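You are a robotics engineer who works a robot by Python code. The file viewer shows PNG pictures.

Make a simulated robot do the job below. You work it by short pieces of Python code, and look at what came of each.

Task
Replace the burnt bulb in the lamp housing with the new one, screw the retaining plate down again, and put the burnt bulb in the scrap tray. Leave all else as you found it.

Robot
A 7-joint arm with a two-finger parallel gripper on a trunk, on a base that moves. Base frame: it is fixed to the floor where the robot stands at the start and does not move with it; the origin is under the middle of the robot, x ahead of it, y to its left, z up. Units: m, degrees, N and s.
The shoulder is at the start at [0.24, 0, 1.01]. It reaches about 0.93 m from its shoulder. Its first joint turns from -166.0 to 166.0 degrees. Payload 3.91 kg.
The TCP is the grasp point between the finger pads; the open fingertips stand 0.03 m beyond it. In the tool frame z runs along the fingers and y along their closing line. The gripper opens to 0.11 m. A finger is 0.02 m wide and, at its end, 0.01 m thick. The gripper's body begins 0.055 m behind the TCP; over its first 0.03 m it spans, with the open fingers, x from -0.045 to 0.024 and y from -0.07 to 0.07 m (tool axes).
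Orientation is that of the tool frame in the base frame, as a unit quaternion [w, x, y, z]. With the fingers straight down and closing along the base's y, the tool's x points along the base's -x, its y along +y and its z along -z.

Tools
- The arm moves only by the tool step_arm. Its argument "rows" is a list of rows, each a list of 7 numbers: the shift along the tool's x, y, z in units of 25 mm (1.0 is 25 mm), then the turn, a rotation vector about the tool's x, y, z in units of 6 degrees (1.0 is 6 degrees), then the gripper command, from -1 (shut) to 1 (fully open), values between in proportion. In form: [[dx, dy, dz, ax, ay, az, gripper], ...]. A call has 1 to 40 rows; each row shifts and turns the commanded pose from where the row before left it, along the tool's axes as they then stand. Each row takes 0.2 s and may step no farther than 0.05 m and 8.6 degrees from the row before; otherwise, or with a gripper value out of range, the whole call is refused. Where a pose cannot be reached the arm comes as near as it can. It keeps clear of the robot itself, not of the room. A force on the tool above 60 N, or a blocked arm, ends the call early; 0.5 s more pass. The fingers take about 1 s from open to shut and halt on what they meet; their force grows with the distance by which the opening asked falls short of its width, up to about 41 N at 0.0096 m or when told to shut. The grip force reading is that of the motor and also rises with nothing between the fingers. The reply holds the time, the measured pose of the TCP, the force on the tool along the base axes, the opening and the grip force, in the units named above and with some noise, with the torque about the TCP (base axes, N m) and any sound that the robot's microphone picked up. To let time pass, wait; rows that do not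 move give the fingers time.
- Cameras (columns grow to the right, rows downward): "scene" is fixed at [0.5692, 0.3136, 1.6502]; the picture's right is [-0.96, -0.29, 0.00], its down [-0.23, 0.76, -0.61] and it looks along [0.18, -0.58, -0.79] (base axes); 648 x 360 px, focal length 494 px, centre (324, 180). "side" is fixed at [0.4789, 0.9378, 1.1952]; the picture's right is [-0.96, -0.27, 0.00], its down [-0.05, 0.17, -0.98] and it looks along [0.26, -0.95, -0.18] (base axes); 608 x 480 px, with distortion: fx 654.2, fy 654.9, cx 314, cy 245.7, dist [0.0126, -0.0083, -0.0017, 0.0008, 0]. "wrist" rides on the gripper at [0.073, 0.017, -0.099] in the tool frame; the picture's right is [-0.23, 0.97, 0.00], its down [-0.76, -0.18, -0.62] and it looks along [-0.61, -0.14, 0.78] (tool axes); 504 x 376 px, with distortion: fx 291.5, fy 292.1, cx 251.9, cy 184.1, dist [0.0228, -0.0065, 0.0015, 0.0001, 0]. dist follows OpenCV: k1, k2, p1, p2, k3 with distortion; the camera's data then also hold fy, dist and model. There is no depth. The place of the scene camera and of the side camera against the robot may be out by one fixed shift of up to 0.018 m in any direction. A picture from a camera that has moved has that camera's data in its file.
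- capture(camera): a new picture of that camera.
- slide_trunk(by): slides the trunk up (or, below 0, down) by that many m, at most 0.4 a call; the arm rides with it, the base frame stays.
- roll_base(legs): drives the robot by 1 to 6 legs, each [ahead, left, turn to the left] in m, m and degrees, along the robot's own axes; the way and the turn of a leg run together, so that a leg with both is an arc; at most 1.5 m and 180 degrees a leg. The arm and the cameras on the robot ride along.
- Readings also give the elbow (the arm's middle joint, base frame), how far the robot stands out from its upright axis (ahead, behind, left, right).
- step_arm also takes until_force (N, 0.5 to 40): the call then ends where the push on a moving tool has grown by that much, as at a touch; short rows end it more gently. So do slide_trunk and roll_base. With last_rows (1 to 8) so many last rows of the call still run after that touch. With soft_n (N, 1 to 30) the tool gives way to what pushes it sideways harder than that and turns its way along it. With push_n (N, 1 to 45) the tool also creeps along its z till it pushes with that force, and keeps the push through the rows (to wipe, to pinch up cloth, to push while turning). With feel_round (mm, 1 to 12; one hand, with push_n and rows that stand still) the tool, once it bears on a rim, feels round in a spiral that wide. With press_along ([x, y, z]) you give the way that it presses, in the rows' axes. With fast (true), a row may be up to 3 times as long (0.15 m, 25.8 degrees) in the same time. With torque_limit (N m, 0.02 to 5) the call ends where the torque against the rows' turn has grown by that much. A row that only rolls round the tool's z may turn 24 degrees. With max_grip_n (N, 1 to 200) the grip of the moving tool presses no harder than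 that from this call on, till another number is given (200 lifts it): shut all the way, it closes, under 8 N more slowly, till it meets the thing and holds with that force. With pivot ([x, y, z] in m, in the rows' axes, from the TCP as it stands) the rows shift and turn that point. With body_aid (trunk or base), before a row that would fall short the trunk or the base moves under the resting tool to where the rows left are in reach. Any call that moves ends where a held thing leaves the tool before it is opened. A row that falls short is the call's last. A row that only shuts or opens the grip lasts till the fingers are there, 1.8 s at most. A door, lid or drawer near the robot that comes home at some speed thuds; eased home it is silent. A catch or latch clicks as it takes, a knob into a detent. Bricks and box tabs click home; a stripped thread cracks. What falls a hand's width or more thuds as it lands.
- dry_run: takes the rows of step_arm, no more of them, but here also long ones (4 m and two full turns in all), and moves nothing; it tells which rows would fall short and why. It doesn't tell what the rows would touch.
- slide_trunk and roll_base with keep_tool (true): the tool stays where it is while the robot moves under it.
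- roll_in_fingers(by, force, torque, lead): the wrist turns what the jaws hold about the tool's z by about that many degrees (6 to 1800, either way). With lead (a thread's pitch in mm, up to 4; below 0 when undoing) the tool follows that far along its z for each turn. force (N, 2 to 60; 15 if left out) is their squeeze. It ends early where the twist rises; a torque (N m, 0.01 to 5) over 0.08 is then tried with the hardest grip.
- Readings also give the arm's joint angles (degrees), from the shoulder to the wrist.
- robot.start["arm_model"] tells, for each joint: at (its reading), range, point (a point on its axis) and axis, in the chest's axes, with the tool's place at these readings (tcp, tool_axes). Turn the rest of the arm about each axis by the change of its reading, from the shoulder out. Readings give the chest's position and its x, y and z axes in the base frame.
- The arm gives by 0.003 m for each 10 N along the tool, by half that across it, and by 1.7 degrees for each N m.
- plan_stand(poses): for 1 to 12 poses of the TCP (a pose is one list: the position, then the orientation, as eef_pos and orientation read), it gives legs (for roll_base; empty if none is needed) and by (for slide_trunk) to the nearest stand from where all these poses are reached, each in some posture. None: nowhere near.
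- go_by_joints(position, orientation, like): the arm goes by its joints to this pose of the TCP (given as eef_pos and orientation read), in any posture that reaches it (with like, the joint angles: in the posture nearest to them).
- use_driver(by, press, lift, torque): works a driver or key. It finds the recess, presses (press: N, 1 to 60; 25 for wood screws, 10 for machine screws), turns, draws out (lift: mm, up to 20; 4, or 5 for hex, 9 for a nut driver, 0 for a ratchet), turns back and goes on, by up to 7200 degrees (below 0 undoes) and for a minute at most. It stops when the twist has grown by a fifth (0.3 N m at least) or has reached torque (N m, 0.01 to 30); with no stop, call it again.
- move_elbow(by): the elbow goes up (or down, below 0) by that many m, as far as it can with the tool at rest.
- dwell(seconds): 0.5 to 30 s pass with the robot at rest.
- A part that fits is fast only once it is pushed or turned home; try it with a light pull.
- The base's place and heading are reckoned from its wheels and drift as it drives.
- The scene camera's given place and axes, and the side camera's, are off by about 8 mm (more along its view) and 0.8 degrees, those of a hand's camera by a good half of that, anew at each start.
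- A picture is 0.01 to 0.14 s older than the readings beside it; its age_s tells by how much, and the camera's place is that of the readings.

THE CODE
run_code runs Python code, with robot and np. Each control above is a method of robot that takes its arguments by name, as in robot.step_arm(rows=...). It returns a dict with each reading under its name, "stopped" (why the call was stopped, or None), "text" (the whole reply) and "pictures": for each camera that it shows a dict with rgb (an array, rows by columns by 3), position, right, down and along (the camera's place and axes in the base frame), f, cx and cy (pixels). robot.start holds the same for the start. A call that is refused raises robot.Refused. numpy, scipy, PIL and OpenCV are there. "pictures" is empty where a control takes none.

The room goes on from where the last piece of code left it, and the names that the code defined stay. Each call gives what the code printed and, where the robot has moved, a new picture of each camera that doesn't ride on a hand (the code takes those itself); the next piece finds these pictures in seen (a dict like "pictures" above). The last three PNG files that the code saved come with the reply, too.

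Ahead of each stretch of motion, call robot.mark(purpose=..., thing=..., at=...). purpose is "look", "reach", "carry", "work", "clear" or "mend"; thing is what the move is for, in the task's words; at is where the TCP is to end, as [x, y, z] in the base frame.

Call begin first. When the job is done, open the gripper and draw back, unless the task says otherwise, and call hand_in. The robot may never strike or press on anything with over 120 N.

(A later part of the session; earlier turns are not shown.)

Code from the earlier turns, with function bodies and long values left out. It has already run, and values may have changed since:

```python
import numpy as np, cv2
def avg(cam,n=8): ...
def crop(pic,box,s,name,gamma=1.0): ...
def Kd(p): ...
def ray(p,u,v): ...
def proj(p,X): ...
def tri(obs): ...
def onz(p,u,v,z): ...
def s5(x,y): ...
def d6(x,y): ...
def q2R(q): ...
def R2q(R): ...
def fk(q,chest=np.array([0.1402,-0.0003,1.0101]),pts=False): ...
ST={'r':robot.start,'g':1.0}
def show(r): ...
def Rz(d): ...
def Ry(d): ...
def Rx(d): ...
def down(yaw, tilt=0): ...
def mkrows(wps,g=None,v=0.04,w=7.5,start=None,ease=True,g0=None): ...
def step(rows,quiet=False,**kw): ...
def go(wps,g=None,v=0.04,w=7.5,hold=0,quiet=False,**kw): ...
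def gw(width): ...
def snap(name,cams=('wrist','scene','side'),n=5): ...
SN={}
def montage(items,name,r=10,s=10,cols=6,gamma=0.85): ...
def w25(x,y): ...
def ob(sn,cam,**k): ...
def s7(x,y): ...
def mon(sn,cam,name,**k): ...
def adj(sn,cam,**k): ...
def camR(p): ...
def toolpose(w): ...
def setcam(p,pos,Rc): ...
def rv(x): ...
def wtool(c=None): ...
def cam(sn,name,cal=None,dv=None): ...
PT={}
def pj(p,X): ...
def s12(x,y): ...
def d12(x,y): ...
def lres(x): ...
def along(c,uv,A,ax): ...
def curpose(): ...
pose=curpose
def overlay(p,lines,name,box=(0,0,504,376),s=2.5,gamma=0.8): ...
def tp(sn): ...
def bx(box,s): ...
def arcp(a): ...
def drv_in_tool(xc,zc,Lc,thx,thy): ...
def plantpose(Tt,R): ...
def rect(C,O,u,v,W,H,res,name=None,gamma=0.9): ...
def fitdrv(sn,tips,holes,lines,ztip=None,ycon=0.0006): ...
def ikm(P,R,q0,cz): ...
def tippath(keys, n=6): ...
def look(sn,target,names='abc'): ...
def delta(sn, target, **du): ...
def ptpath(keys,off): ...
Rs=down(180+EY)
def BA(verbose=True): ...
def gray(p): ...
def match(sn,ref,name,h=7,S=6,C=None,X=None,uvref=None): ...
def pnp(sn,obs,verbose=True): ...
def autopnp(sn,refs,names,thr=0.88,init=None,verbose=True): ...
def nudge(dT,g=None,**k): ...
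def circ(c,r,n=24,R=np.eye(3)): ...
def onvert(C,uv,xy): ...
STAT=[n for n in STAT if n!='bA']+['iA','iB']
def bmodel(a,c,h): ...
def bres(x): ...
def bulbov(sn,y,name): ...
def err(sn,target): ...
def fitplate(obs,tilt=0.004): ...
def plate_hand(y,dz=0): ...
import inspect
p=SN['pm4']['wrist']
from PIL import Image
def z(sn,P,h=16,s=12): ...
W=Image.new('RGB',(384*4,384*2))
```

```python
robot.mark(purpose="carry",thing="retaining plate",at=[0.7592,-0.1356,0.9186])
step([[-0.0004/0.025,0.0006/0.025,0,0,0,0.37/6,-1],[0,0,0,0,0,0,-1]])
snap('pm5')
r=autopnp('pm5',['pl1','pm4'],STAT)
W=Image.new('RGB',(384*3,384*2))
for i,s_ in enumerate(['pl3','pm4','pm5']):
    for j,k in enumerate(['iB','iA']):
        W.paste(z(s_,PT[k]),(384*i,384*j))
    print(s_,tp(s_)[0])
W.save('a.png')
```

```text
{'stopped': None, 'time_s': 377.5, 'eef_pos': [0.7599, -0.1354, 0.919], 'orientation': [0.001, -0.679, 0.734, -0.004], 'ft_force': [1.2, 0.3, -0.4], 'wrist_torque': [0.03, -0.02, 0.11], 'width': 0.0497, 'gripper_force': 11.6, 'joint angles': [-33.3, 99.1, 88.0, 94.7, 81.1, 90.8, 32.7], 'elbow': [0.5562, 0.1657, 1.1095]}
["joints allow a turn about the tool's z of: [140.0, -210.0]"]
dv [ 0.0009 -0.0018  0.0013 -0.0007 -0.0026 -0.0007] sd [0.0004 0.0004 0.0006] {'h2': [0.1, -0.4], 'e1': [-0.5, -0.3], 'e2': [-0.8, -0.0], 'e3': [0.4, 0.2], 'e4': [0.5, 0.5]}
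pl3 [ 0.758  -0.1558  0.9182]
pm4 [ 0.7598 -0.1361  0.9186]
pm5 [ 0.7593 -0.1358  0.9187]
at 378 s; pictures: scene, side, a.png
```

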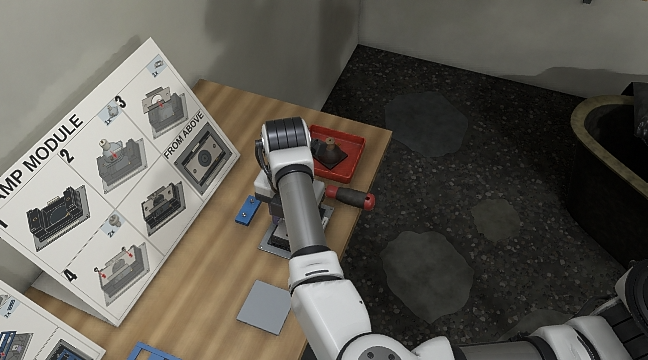

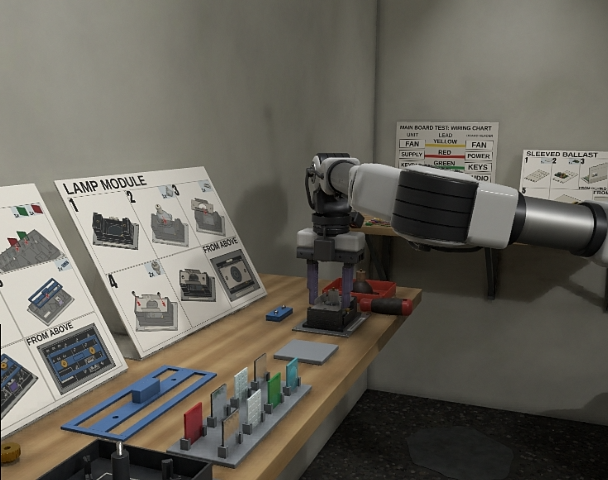

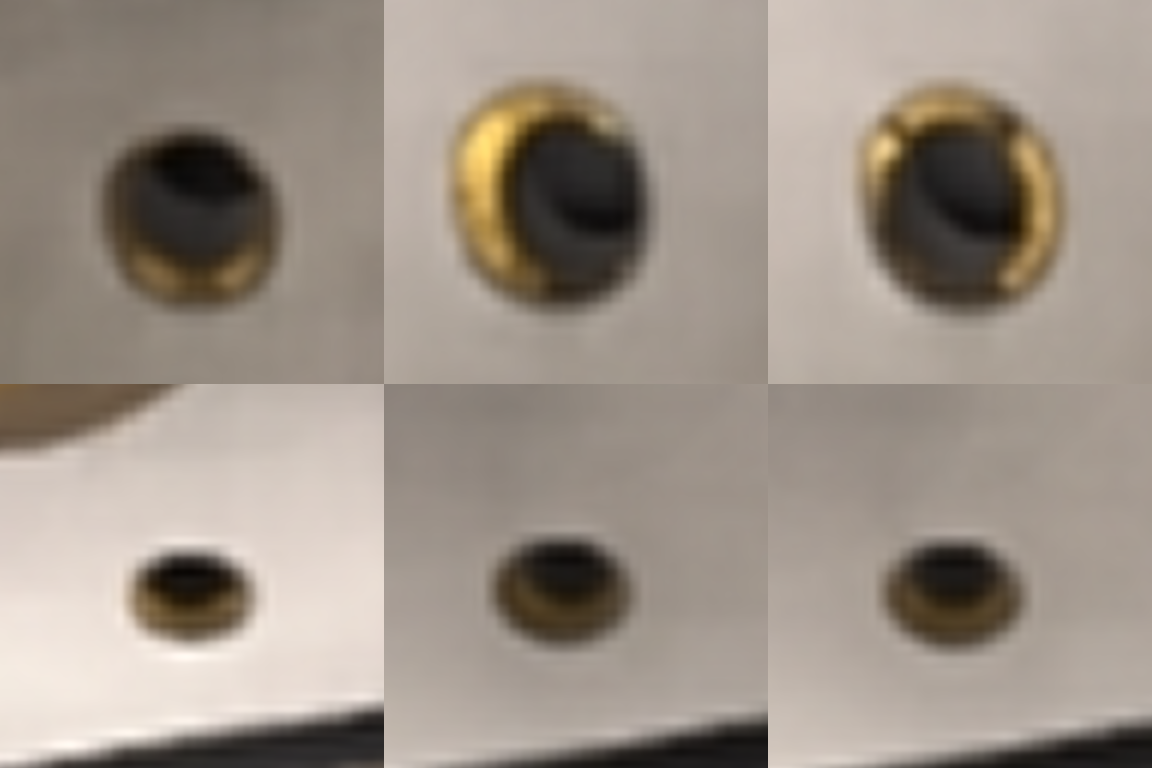

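```python
for s_ in ['b1','b2','b3','b4','b5','b6','f1','f2','f3','f4','f5','f6','f7']:
    t,R=tp(s_); print(s_,np.round(t,4),np.round(SN[s_]['p'],4),round(np.degrees(np.arctan2(-R[1,0],-R[0,0]))%360,1),SN[s_]['width'])
hA=np.r_[PT['bA'][:2],0.8675]; hB=np.r_[PT['bB'][:2],0.8675]
L=['b6','pl1','pl3','pm5']
W=Image.new('RGB',(384*4,384*2))
from PIL import ImageDraw
for i,s_ in enumerate(L):
    for j,P in enumerate([hB,hA]):
        im=z(s_,P,h=16,s=12); d=ImageDraw.Draw(im); d.line((186,192,198,192),fill='red'); d.line((192,186,192,198),fill='red')
        W.paste(im,(384*i,384*j))
W.save('a.png')
```

```text
b1 [ 0.8591 -0.1803  0.9027] [ 0.8601 -0.1802  0.9023] 204.7 0.0081
b2 [ 0.8603 -0.1816  0.8931] [ 0.8607 -0.1819  0.8928] 204.9 0.0081
b3 [ 0.8619 -0.1824  0.8908] [ 0.8619 -0.1824  0.8908] 205.0 0.0169
b4 [ 0.8628 -0.1475  0.9011] [ 0.8639 -0.1468  0.9008] 204.9 0.0076
b5 [ 0.8635 -0.1474  0.8946] [ 0.8631 -0.1466  0.8938] 204.9 0.0076
b6 [ 0.8631 -0.1465  0.8938] [ 0.8631 -0.1465  0.8938] 204.9 0.0167
f1 [ 0.7521 -0.1994  0.9308] [ 0.7517 -0.1983  0.9317] 175.3 0.0207
f2 [ 0.7556 -0.1987  0.9228] [ 0.7562 -0.1982  0.9209] 175.3 0.0156
f3 [ 0.7543 -0.1982  0.9218] [ 0.755  -0.1976  0.9212] 175.3 0.0156
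f4 [ 0.7547 -0.1976  0.926 ] [ 0.7542 -0.1977  0.9258] 275.8 0.0081
f5 [ 0.7614 -0.1141  0.9313] [ 0.7618 -0.1137  0.9315] 175.4 0.0169
f6 [ 0.7607 -0.1143  0.9198] [ 0.7608 -0.1134  0.9191] 175.6 0.0169
f7 [ 0.761  -0.1153  0.9267] [ 0.7614 -0.1147  0.9268] 275.8 0.0076
at 378 s; pictures: a.png
```

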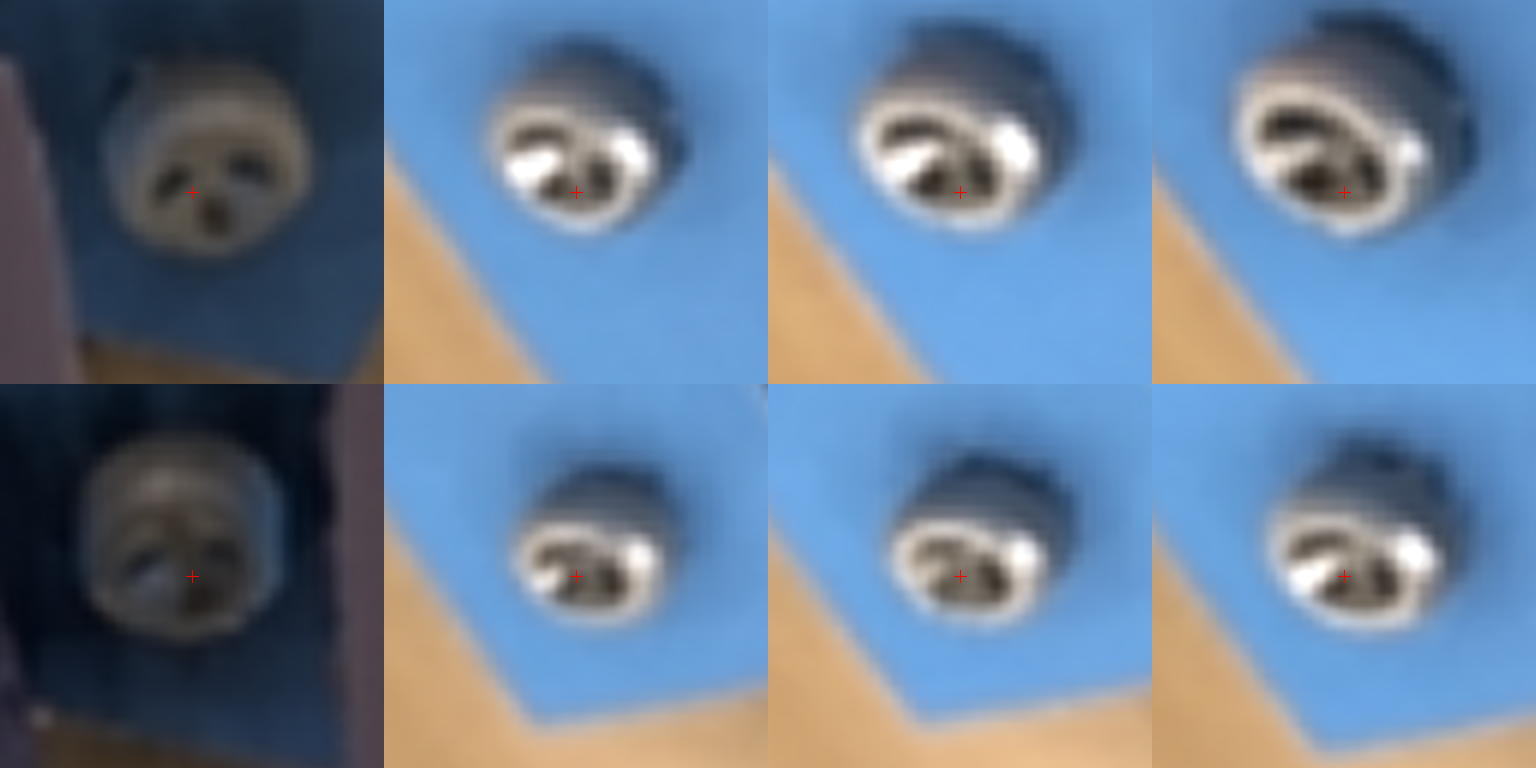

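```python
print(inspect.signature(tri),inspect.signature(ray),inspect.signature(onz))
def unz(sn,P,xy,h=16,s=12):
    u=pj(cam(sn,'wrist'),P); return np.array([u[0]+(xy[0]%384-192)/s,u[1]+(xy[1]%384-192)/s])
obsB={'b6':(207,185),'pl1':(565,163),'pl3':(944,160),'pm5':(1322,153)}
obsA={'b6':(183,568),'pl1':(586,574),'pl3':(968,571),'pm5':(1348,562)}
def tri2(obs,P):
    A=np.zeros((3,3));b=np.zeros(3);rs=[]
    for s_,xy in obs.items():
        c=cam(s_,'wrist'); d=ray(c,unz(s_,P,xy)); 
        if isinstance(d,tuple): d=d[1]
        o=np.array(c['position']); d=d/np.linalg.norm(d); M=np.eye(3)-np.outer(d,d); A+=M;b+=M@o; rs.append((M,o))
    X=np.linalg.solve(A,b); return X,[round(1000*np.linalg.norm(M@(X-o)),2) for M,o in rs]
HB=tri2(obsB,hB); HA=tri2(obsA,hA); print(HB,HA)
```

```text
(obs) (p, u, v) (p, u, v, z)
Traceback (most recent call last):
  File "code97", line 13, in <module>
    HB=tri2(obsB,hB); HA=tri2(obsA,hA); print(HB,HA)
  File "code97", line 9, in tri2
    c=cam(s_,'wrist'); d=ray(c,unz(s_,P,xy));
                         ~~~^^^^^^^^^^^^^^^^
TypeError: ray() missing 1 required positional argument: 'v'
at 378 s; pictures: none, as the robot has not moved
```

```python
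def tri2(obs,P):
    A=np.zeros((3,3));b=np.zeros(3);rs=[]
    for s_,xy in obs.items():
        c=cam(s_,'wrist'); d=ray(c,*unz(s_,P,xy)); 
        if isinstance(d,tuple): d=d[1]
        o=np.array(c['position']); d=d/np.linalg.norm(d); M=np.eye(3)-np.outer(d,d); A+=M;b+=M@o; rs.append((M,o))
    X=np.linalg.solve(A,b); return X,[round(1000*np.linalg.norm(M@(X-o)),2) for M,o in rs]
HB=tri2(obsB,hB); HA=tri2(obsA,hA); print(HB,HA)
t,R=pose()
wps=[(t+[0,0,0.04],R),(np.array([0.80,-0.155,0.962]),down(125)),(np.array([0.85,-0.178,0.935]),down(190)),(np.r_[HB[0][:2],0.8675+0.030+0.007],down(205))]
rows=mkrows(wps,g=gw(0.06))
print(len(rows)); print(np.round(rows,2))
print(robot.dry_run(rows=rows)['text'])
```

```text
(array([ 0.8608, -0.1821,  0.8667]), [np.float64(0.55), np.float64(0.04), np.float64(0.15), np.float64(0.4)]) (array([ 0.8633, -0.1469,  0.8668]), [np.float64(0.22), np.float64(0.25), np.float64(0.08), np.float64(0.51)])
18
[[ 0.   -0.01 -0.8   0.    0.    0.    0.09]
 [ 0.07 -0.17 -0.82 -0.01 -0.01 -0.62  0.09]
 [ 0.16 -0.32 -0.03 -0.01 -0.01 -1.24  0.09]
 [ 0.2  -0.29 -0.03 -0.01 -0.01 -1.24  0.09]
 [ 0.23 -0.27 -0.03 -0.01 -0.01 -1.24  0.09]
 [ 0.26 -0.23 -0.03 -0.01 -0.01 -1.24  0.09]
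 [ 0.27 -0.19  0.   -0.01 -0.01 -1.24  0.09]
 [ 0.22 -0.12  0.12  0.    0.   -1.24  0.09]
 [ 0.24 -0.09  0.12  0.    0.   -1.24  0.09]
 [ 0.25 -0.06  0.12  0.    0.   -1.24  0.09]
 [ 0.25 -0.03  0.12  0.    0.   -1.24  0.09]
 [ 0.25  0.01  0.12  0.    0.   -1.24  0.09]
 [ 0.25  0.04  0.12  0.    0.   -1.24  0.09]
 [ 0.24  0.07  0.12  0.    0.   -1.24  0.09]
 [ 0.23  0.1   0.12  0.    0.   -1.24  0.09]
 [ 0.21  0.12  0.37  0.    0.   -1.24  0.09]
 [ 0.19  0.13  0.61  0.    0.   -1.24  0.09]
 [ 0.09  0.08  0.3   0.    0.   -0.62  0.09]]
every row is in reach
at 378 s; pictures: scene, side
```

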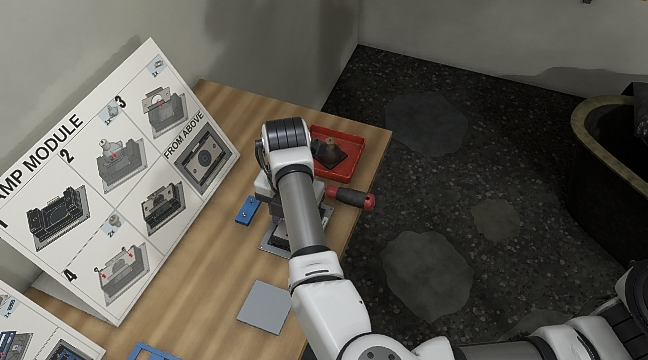

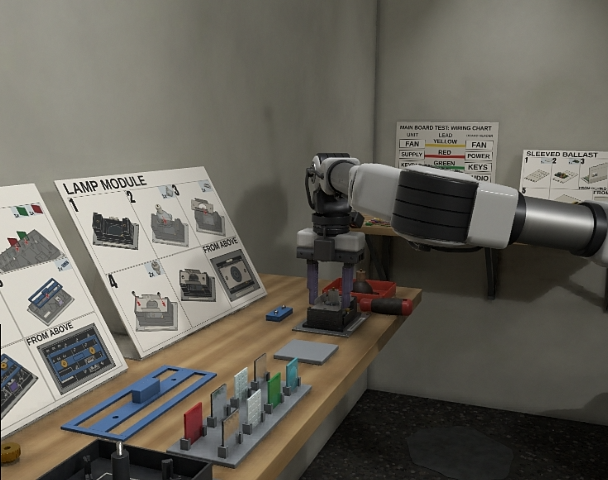

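```python
HB=HB[0];HA=HA[0]
t,R=pose()
robot.mark(purpose="clear",thing="retaining plate",at=list(np.round(t+[0,0,0.04],4)))
step([[0,0,0,0,0,0,gw(0.061)]])
Rq=down(182)
tgt=np.r_[HB[:2],0.867+0.030+0.007]
t,R=pose()
wps=[(t+[0,0,0.04],R),(np.array([0.80,-0.155,0.962]),down(120)),(np.array([0.85,-0.178,0.935]),down(170)),(tgt,Rq)]
rows=np.array(mkrows(wps,g=gw(0.061)))
rows[4:,6]=gw(0.018)
step(rows[:3].tolist()+[],quiet=True) if False else None
robot.mark(purpose="reach",thing="first plate screw",at=list(np.round(tgt,4)))
step(rows.tolist(),max_grip_n=25)
snap('r1')
r=autopnp('r1',['b1','b4','b6'],STAT)
print(err('r1',(tgt,Rq)))
crop(SN['r1']['wrist'],(0,0,504,376),2.5,'a.png',0.7)
```

```text
{'stopped': None, 'time_s': 378.3, 'eef_pos': [0.7595, -0.1375, 0.9185], 'orientation': [0.001, -0.679, 0.734, -0.005], 'ft_force': [0.4, -0.1, 1.4], 'wrist_torque': [0.0, 0.0, -0.03], 'width': 0.0613, 'gripper_force': 0.1, 'joint angles': [-33.1, 99.1, 88.0, 94.6, 81.1, 90.7, 32.7], 'elbow': [0.5564, 0.1645, 1.1093]}
['mean force: [0.2, 1.57, -0.02]', "joints allow a turn about the tool's z of: [140.0, -210.0]"]
{'stopped': None, 'time_s': 381.9, 'eef_pos': [0.8608, -0.1827, 0.9034], 'orientation': [0.001, 1.0, 0.018, -0.003], 'ft_force': [0.0, 0.0, -0.1], 'wrist_torque': [0.01, 0.01, -0.01], 'width': 0.0186, 'gripper_force': 0.1, 'joint angles': [-15.1, 100.3, 97.2, 63.1, 77.3, 88.4, -49.1], 'elbow': [0.5937, 0.0589, 1.1114]}
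["joints allow a turn about the tool's z of: [220.0, -120.0]"]
dv [ 0.0004 -0.0002 -0.     -0.0035 -0.0009  0.0002] sd [0.0004 0.0004 0.0005] {'c3': [-0.1, -0.2], 'k2': [0.2, 0.4], 'k3': [0.4, -0.5], 'e2': [-2.1, 0.2], 'e3': [0.4, -0.0]}
(array([0.0005, 0.0003, 0.0004]), array([ 0.2365,  0.1884, -0.0363]))
at 382 s; pictures: scene, side, a.png
```

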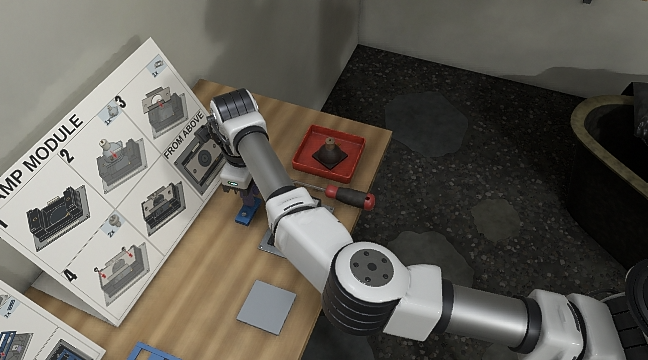

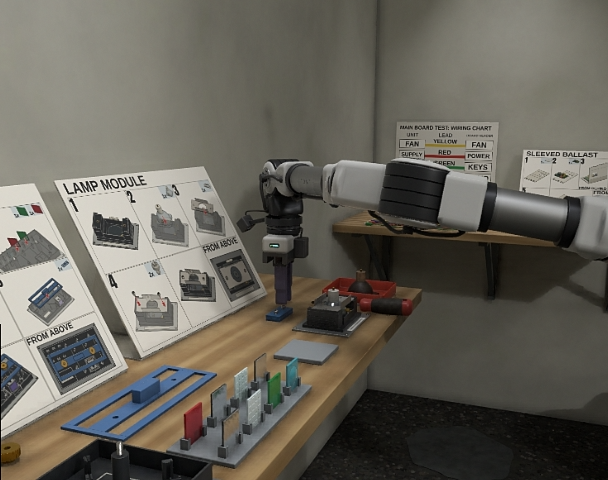

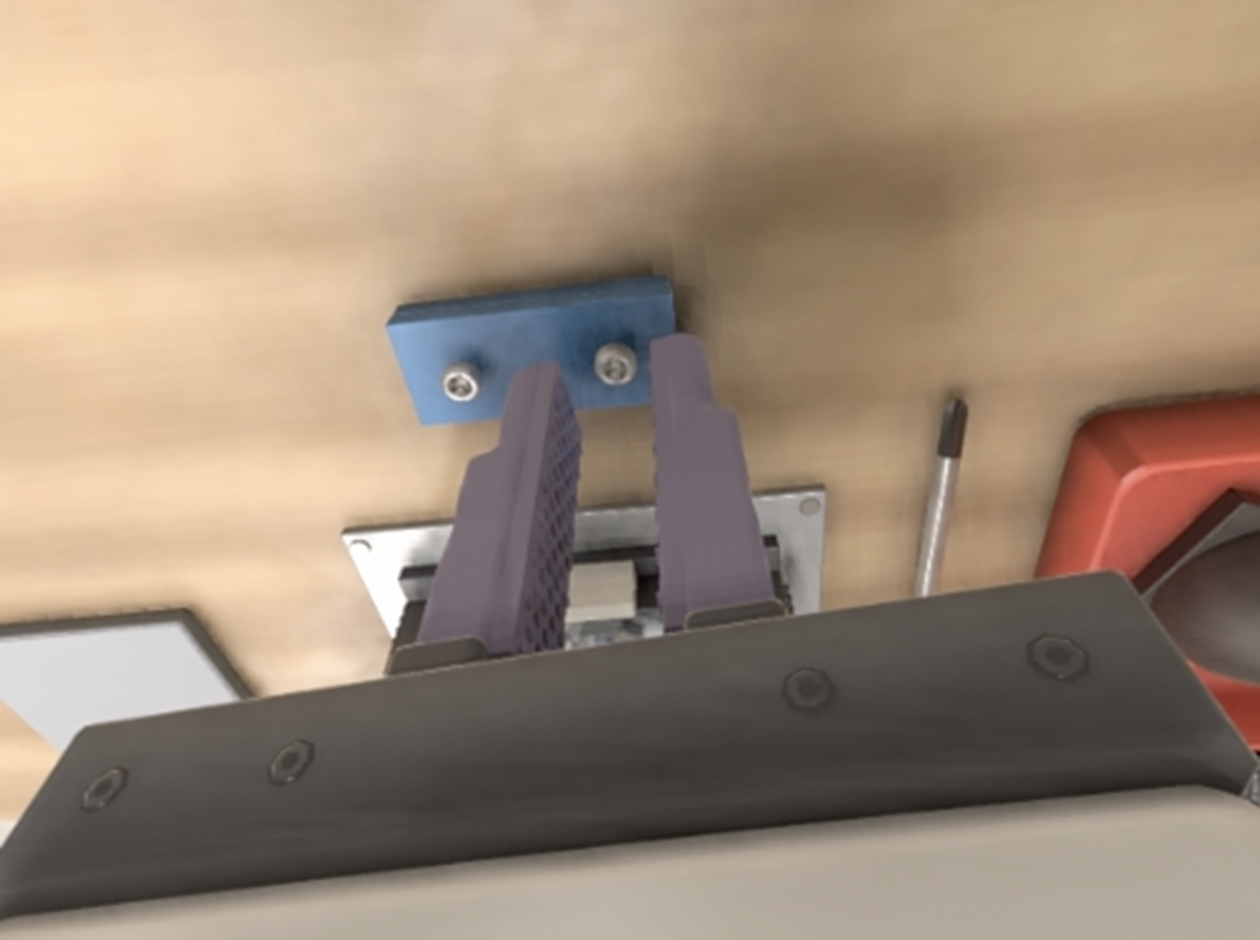

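```python
def zz(sn,P,h=24,s=10,gam=0.7,marks=()):
    c=cam(sn,'wrist'); u=pj(c,P); a=(255*(np.clip(SN[sn]['wrist']['rgb'],0,255)/255)**gam).astype('uint8'); im=Image.fromarray(a)
    im=im.transform((2*h*s,2*h*s),Image.EXTENT,(u[0]-h+.5,u[1]-h+.5,u[0]+h+.5,u[1]+h+.5),Image.BICUBIC)
    d=ImageDraw.Draw(im)
    for col,pts in marks:
        q=[tuple((pj(c,p_)-u+h)*s) for p_ in np.atleast_2d(pts)]
        if len(q)==1: x,y=q[0]; d.line((x-6,y,x+6,y),fill=col); d.line((x,y-6,x,y+6),fill=col)
        else: d.line(q,fill=col)
    return im
def ring(c,r,R=np.eye(3)): 
    a=np.linspace(0,2*np.pi,33); return np.array(c)+ (np.c_[r*np.cos(a),r*np.sin(a),0*a])@R.T
t,R=tp('r1'); print(R.T@(HB-t), R.T@(HA-t))
W=Image.new('RGB',(960,480))
for i,H in enumerate([HB,HA]):
    W.paste(zz('r1',H,marks=[('red',H),('lime',ring(H-[0,0,0.0005],0.004)),('cyan',ring(H-[0,0,0.0033],0.004))]),(480*i,0))
W.save('a.png')
```

```text
[0.0007 0.0002 0.0377] [ 0.0043 -0.0349  0.0374]
at 382 s; pictures: a.png
```

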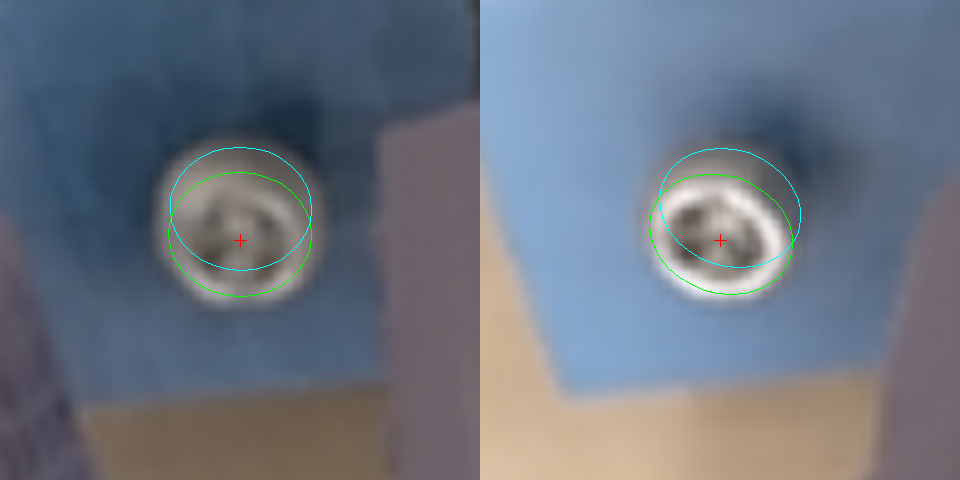

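```python
robot.mark(purpose="reach",thing="first plate screw",at=list(np.round(HB+[0,0,0.0266],4)))
g=gw(0.018)
d=np.array([0.0007,0.0002,0.0110])/0.025
step([list(d*0.6)+[0,0,0,g],list(d*0.4)+[0,0,0,g]])
snap('r2')
r=autopnp('r2',['r1'],STAT)
t,R=tp('r2'); print(R.T@(HB-t))
W=Image.new('RGB',(960,480))
for i,H in enumerate([HB,HA]):
    W.paste(zz('r2',H,marks=[('red',H),('lime',ring(H-[0,0,0.0005],0.004)),('cyan',ring(H-[0,0,0.0033],0.004))]),(480*i,0))
W.save('a.png')
```

```text
{'stopped': None, 'time_s': 382.8, 'eef_pos': [0.8629, -0.183, 0.8925], 'orientation': [0.001, 1.0, 0.017, -0.003], 'ft_force': [0.4, -0.5, -0.3], 'wrist_torque': [0.05, 0.0, -0.03], 'width': 0.0186, 'gripper_force': 0.0, 'joint angles': [-14.9, 99.5, 97.8, 63.0, 77.9, 87.5, -49.0], 'elbow': [0.5945, 0.0569, 1.1069]}
["joints allow a turn about the tool's z of: [220.0, -120.0]"]
dv [0. 0. 0. 0. 0. 0.] sd [0.002 0.002 0.002] {}
[-0.0009 -0.0004  0.0263]
at 383 s; pictures: scene, side, a.png
```

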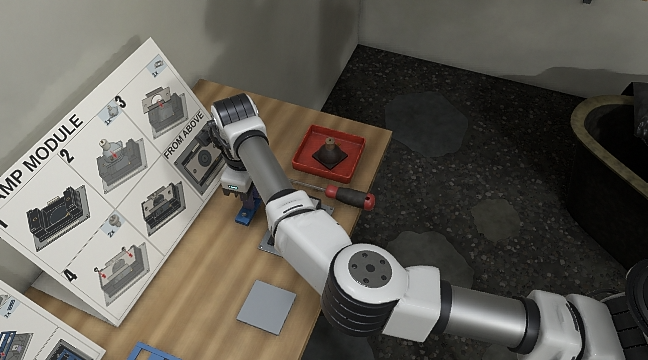

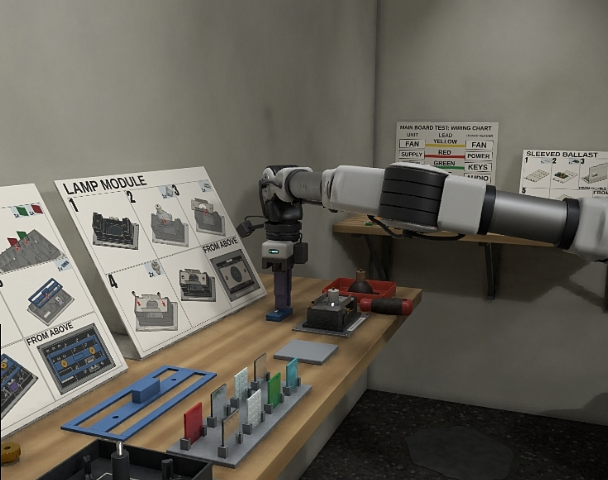

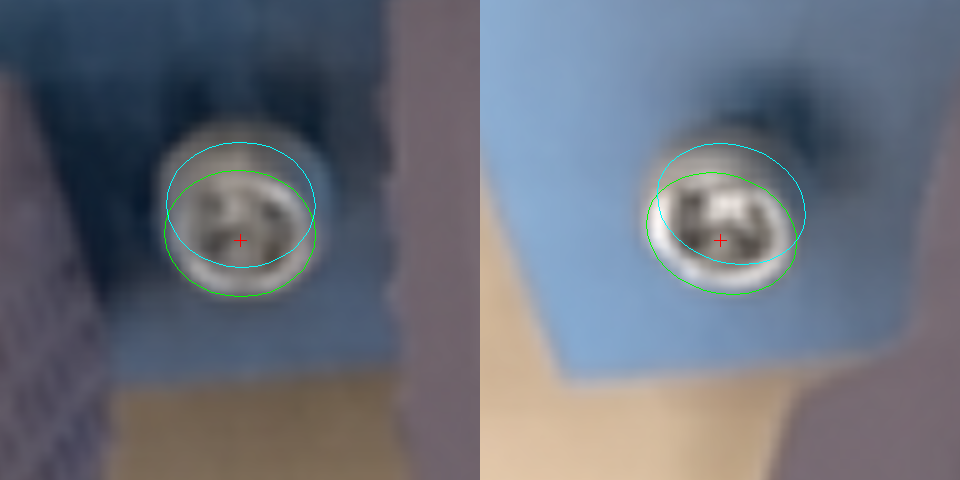

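```python
r=autopnp('r2',['b1','b4','b6'],STAT)
t,R=tp('r2'); print(R.T@(HB-t))
step([[0,0,0,0,0,0,-1]],max_grip_n=25)
snap('r3')
r=autopnp('r3',['b1','b4','b6'],STAT)
def toolmarks(sn,zt=0.0266,x=0,y=0):
    t,R=tp(sn); f=lambda z_: t+R@np.array([x,y,z_])
    return [('red',f(zt)),('lime',ring(f(zt+0.0005),0.004,R)),('cyan',ring(f(zt+0.0033),0.004,R)),('yellow',ring(f(zt+0.0105),0.002,R))],f(zt)
W=Image.new('RGB',(480*3,480))
for i,s_ in enumerate(['r3','b1','f4']):
    m,c_=toolmarks(s_); W.paste(zz(s_,c_,marks=m),(480*i,0))
W.save('a.png')
```

```text
dv [-0.0003  0.0004  0.0007 -0.0021 -0.0013  0.001 ] sd [0.0004 0.0003 0.0005] {'c3': [-0.1, -0.3], 'k2': [0.2, 0.2], 'k3': [0.4, -0.3], 'e2': [-1.9, 0.2], 'e3': [0.6, 0.2]}
[-0.0007 -0.0001  0.0269]
{'stopped': None, 'time_s': 383.7, 'eef_pos': [0.863, -0.1827, 0.8925], 'orientation': [0.001, 1.0, 0.017, -0.003], 'ft_force': [0.4, 0.8, 0.4], 'wrist_torque': [-0.01, 0.02, 0.0], 'width': 0.0078, 'gripper_force': 28.0, 'joint angles': [-14.9, 99.5, 97.8, 63.0, 77.9, 87.5, -49.0], 'elbow': [0.5945, 0.0569, 1.1069]}
['mean force: [0.08, 0.3, 0.2]', "joints allow a turn about the tool's z of: [220.0, -120.0]"]
dv [-0.0003  0.0004  0.0004 -0.0028 -0.0011  0.0014] sd [0.0004 0.0003 0.0005] {'c3': [0.0, -0.2], 'k2': [0.2, 0.2], 'k3': [0.5, -0.4], 'e2': [-2.0, 0.2], 'e3': [0.3, 0.0]}
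at 384 s; pictures: scene, side, a.png
```

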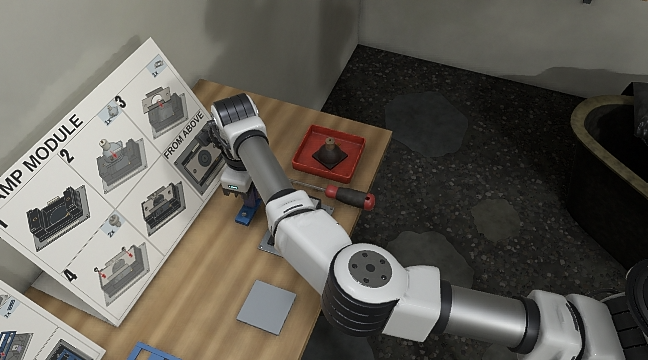

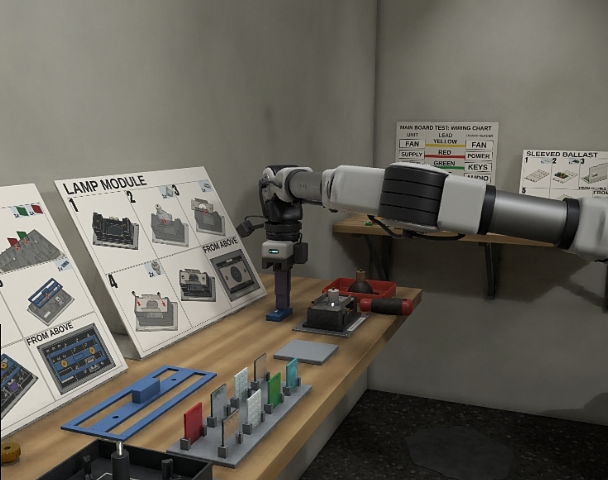

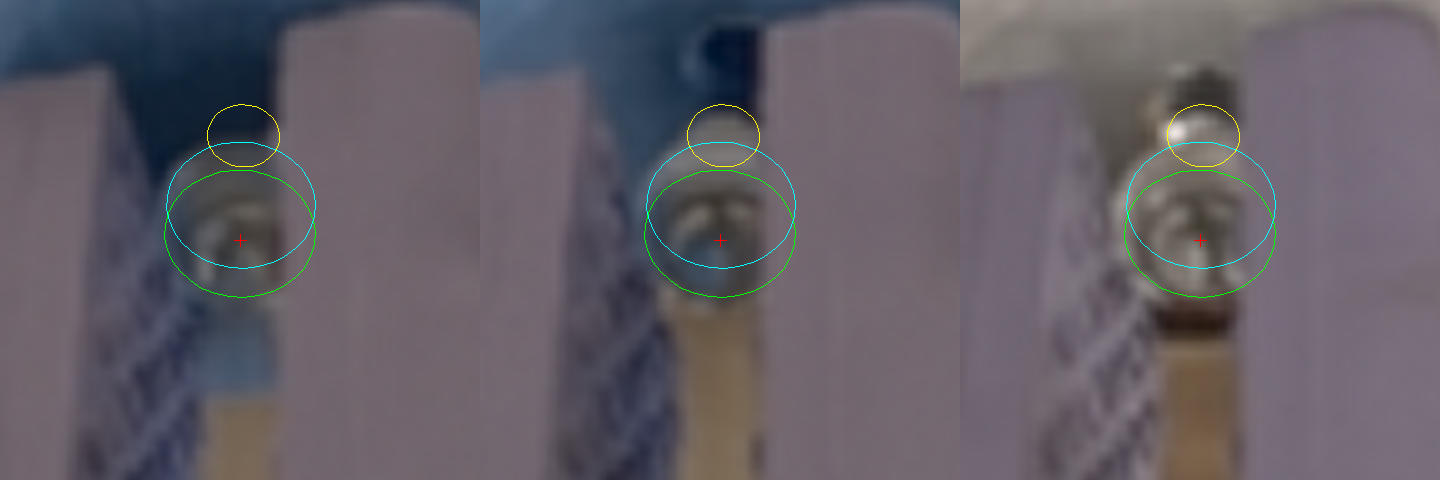

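```python
t,R=pose()
tgt=np.array([PT['iB'][0],PT['iB'][1]+0.0002,0.931])
robot.mark(purpose="carry",thing="first plate screw",at=list(np.round(tgt,4)))
wps=[(t+[0,0,0.016],R),(np.array([0.835,-0.192,0.940]),down(179)),(np.array([0.765,-0.199,0.943]),Rs),(tgt,Rs)]
go(wps,g=-1,v=0.025)
snap('r4')
r=autopnp('r4',['f1','f2','f3','f5'],STAT)
t,R=tp('r4'); print(t,R.T@(PT['iB']-t))
crop(SN['r4']['wrist'],(0,0,504,376),2.5,'a.png',0.7)
m,c_=toolmarks('r4'); m+= [('magenta',ring(PT['iB'],0.002)),('magenta',ring(np.r_[PT['iB'][:2],0.887],0.003))]
zz('r4',c_+[0,0,-0.008],marks=m,h=24,s=18).save('b.png')
```

```text
{'stopped': None, 'time_s': 385.6, 'eef_pos': [0.7536, -0.1978, 0.9314], 'orientation': [0.0, 0.999, -0.041, 0.0], 'ft_force': [0.0, 1.4, -0.5], 'wrist_torque': [0.01, 0.02, 0.03], 'width': 0.0077, 'gripper_force': 27.8, 'joint angles': [-24.8, 105.4, 92.9, 90.6, 74.6, 87.0, -60.3], 'elbow': [0.57, 0.1158, 1.1443]}
["joints allow a turn about the tool's z of: [230.0, -120.0]"]
dv [-0.0002 -0.0002  0.0006 -0.0004  0.0002 -0.0011] sd [0.0003 0.0003 0.0004] {'c3': [0.3, 0.0], 'k2': [0.5, 0.3], 'k3': [-0.2, 0.0], 'h2': [-0.4, -0.2], 'h3': [0.3, -0.2], 'n1': [-0.2, -0.2], 'n2': [-0.2, 0.3]}
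[ 0.7528 -0.1977  0.9316] [0.0017 0.0002 0.0464]
at 386 s; pictures: scene, side, a.png, b.png
```

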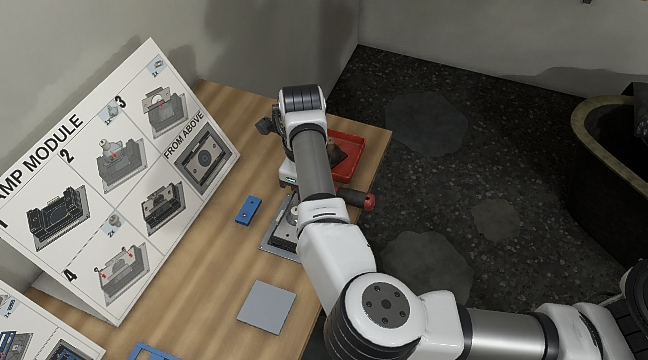

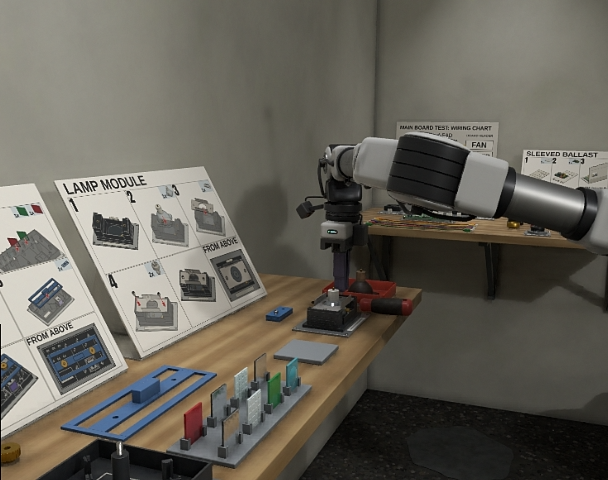

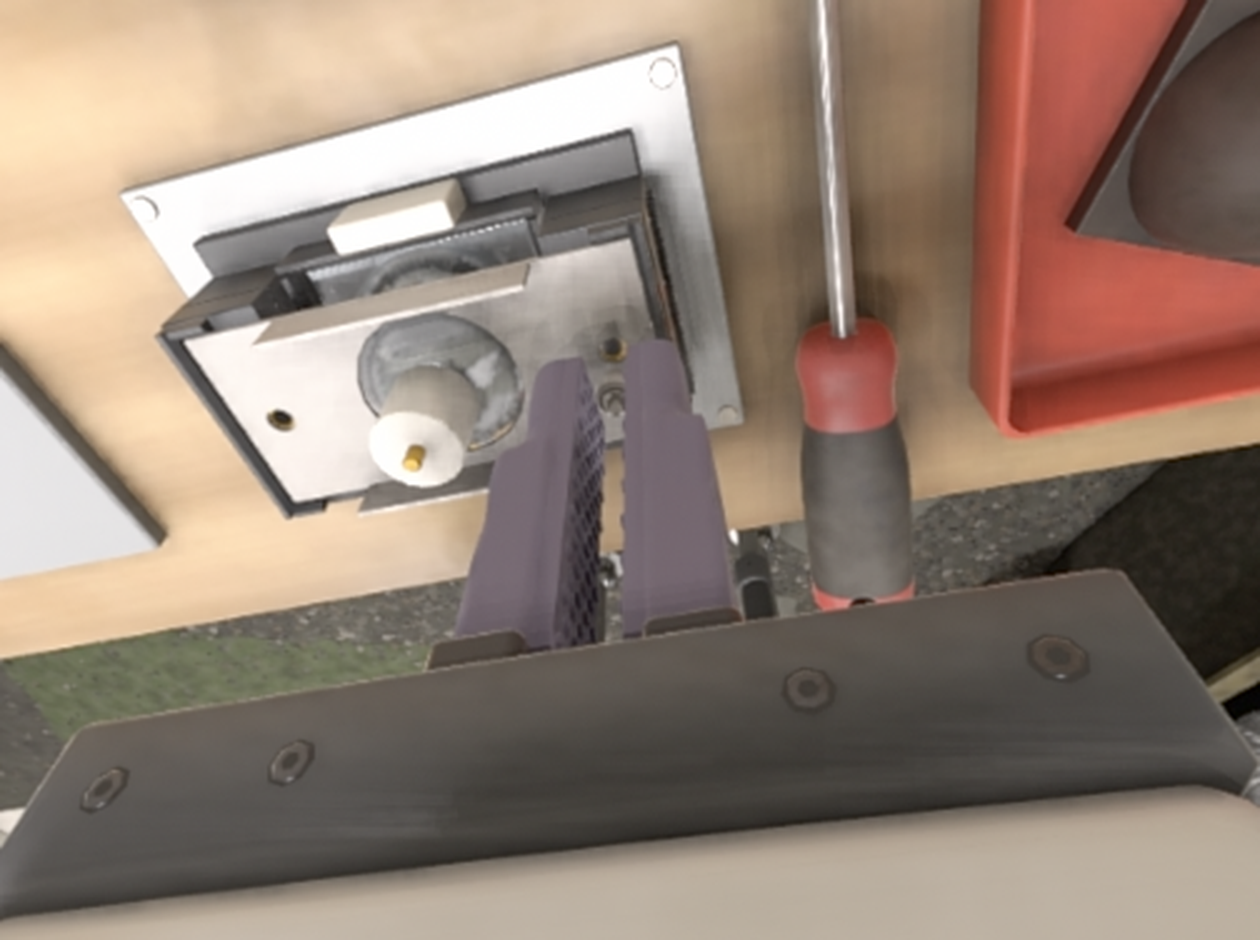

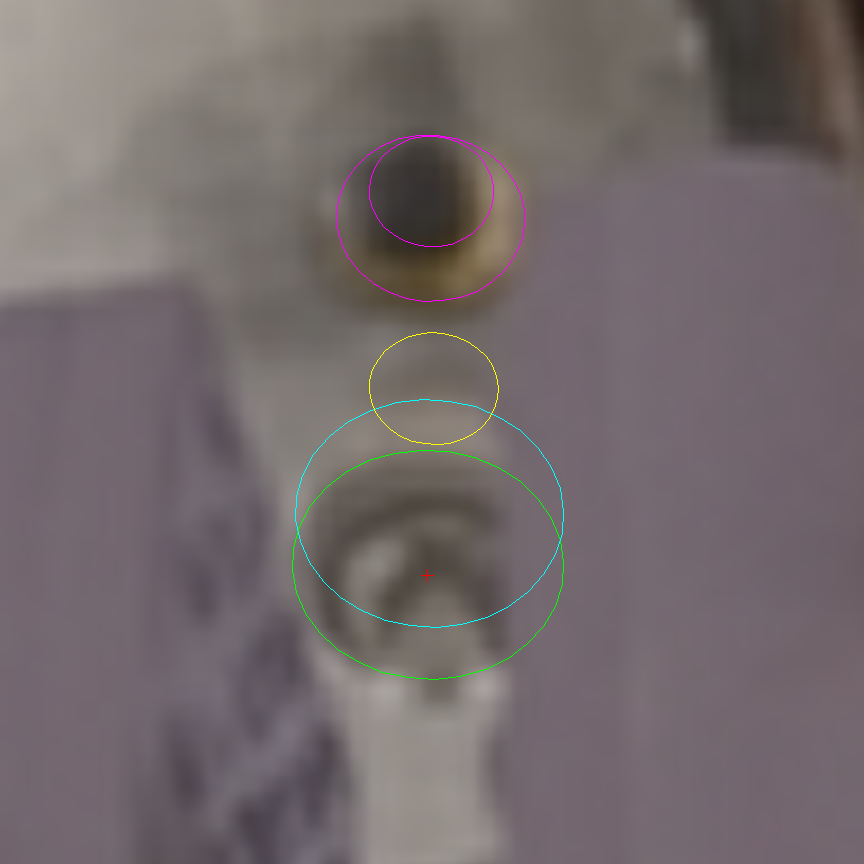

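```python
def zc(sn,camn,P,h=14,s=24,gam=0.7,marks=(),stretch=False):
    c=cam(sn,camn); u=pj(c,P); a=np.clip(SN[sn][camn]['rgb'],0,255)/255
    if stretch:
        w=a[int(u[1]-h):int(u[1]+h),int(u[0]-h):int(u[0]+h)]; lo,hi=np.percentile(w,1),np.percentile(w,99); a=np.clip((a-lo)/(hi-lo),0,1)
    im=Image.fromarray((255*a**gam).astype('uint8'))
    im=im.transform((2*h*s,2*h*s),Image.EXTENT,(u[0]-h+.5,u[1]-h+.5,u[0]+h+.5,u[1]+h+.5),Image.BICUBIC)
    d=ImageDraw.Draw(im)
    for col,pts in marks:
        q=[tuple((pj(c,p_)-u+h)*s) for p_ in np.atleast_2d(pts)]
        if len(q)==1: x,y=q[0]; d.line((x-6,y,x+6,y),fill=col); d.line((x,y-6,x,y+6),fill=col)
        else: d.line(q,fill=col)
    return im
snap('r4b',n=15)
r=autopnp('r4b',['f1','f2','f3','f5'],STAT)
m,c_=toolmarks('r4b')
W=Image.new('RGB',(672*2,672*2))
W.paste(zc('r4b','wrist',c_+[0,0,-0.006],stretch=True,gam=1),(0,0))
W.paste(zc('r4b','side',c_+[0,0,-0.006],marks=m[:1]+m[3:]),(672,0))
W.paste(zc('r4b','scene',c_+[0,0,-0.006],marks=m[:1]+m[3:]),(672,672))
m,c_=toolmarks('b1')
W.paste(zc('b1','wrist',c_+[0,0,-0.006],stretch=True,gam=1),(0,672))
W.save('a.png')
```

```text
dv [-0.0002 -0.0002  0.0006 -0.0004  0.0002 -0.0013] sd [0.0003 0.0003 0.0004] {'c3': [0.3, 0.1], 'k2': [0.5, 0.3], 'k3': [-0.2, 0.1], 'h2': [-0.4, -0.2], 'h3': [0.3, -0.2], 'n1': [-0.3, -0.2], 'n2': [-0.2, 0.1]}
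at 386 s; pictures: a.png
```

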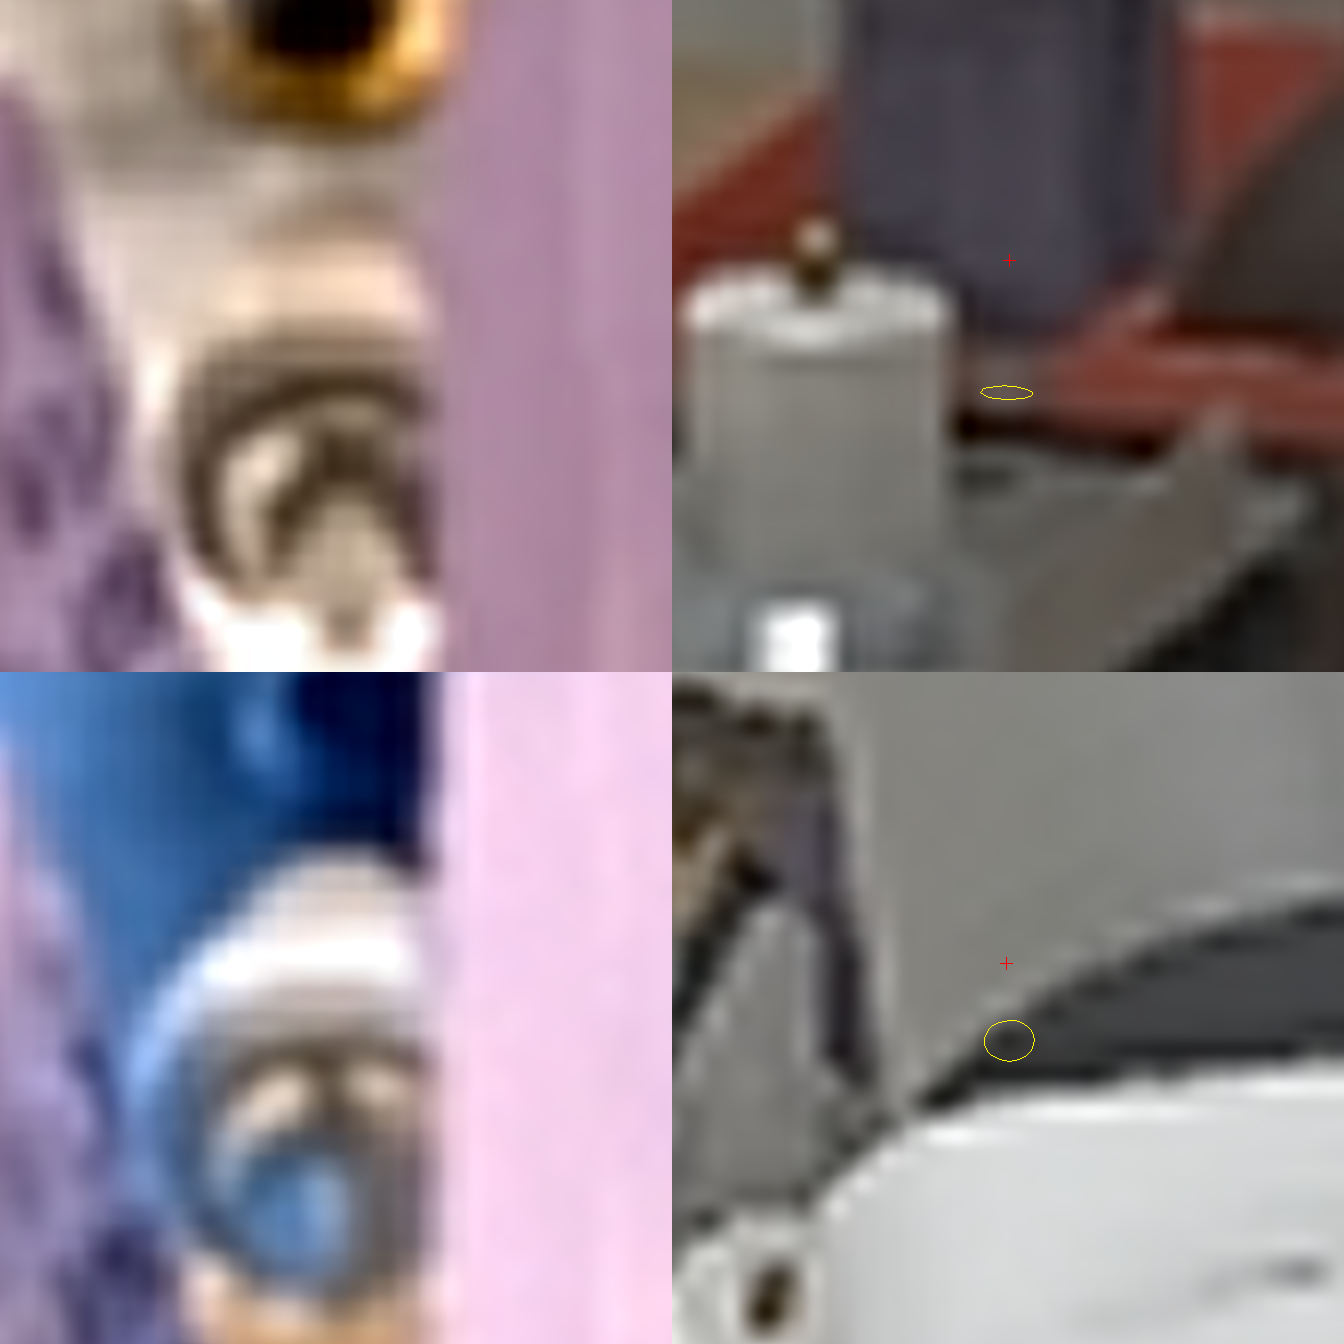

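```python
robot.mark(purpose="carry",thing="first plate screw",at=[0.7546,-0.198,0.9222])
d=np.array([0.0016,-0.0003,0.0055])/0.025
step([list(d*0.6)+[0,0,0,-1],list(d*0.4)+[0,0,0,-1]])
snap('r5',n=10)
r=autopnp('r5',['f1','f2','f3','f5'],STAT)
t,R=tp('r5'); print(t,R.T@(PT['iB']-t))
def insview(sn,k):
    m,c_=toolmarks(sn); m+= [('magenta',ring(PT[k],0.002)),('magenta',ring(np.r_[PT[k][:2],0.887],0.003))]
    W=Image.new('RGB',(720*2,720))
    W.paste(zc(sn,'wrist',c_+[0,0,-0.010],h=18,s=20,marks=m),(0,0)); W.paste(zc(sn,'wrist',c_+[0,0,-0.010],h=18,s=20,stretch=True,gam=1),(720,0)); W.save('a.png')
insview('r5','iB')
```

```text
{'stopped': None, 'time_s': 386.3, 'eef_pos': [0.7554, -0.1976, 0.9254], 'orientation': [0.0, 0.999, -0.041, 0.0], 'ft_force': [-0.2, 0.6, 0.8], 'wrist_torque': [-0.04, -0.01, 0.02], 'width': 0.0077, 'gripper_force': 26.9, 'joint angles': [-24.8, 104.9, 93.4, 90.4, 75.0, 86.5, -60.1], 'elbow': [0.571, 0.1125, 1.1417]}
["joints allow a turn about the tool's z of: [230.0, -120.0]"]
dv [ 0.0004  0.0001  0.0006  0.0001 -0.0002 -0.0005] sd [0.0002 0.0003 0.0004] {'c3': [0.3, -0.0], 'k2': [0.4, 0.3], 'k3': [-0.2, 0.2], 'h2': [-0.2, -0.3], 'h3': [0.3, -0.2], 'n1': [-0.2, -0.2], 'n2': [-0.2, 0.2]}
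[ 0.7546 -0.1968  0.9253] [0.0001 0.0012 0.04  ]
at 386 s; pictures: scene, side, a.png
```

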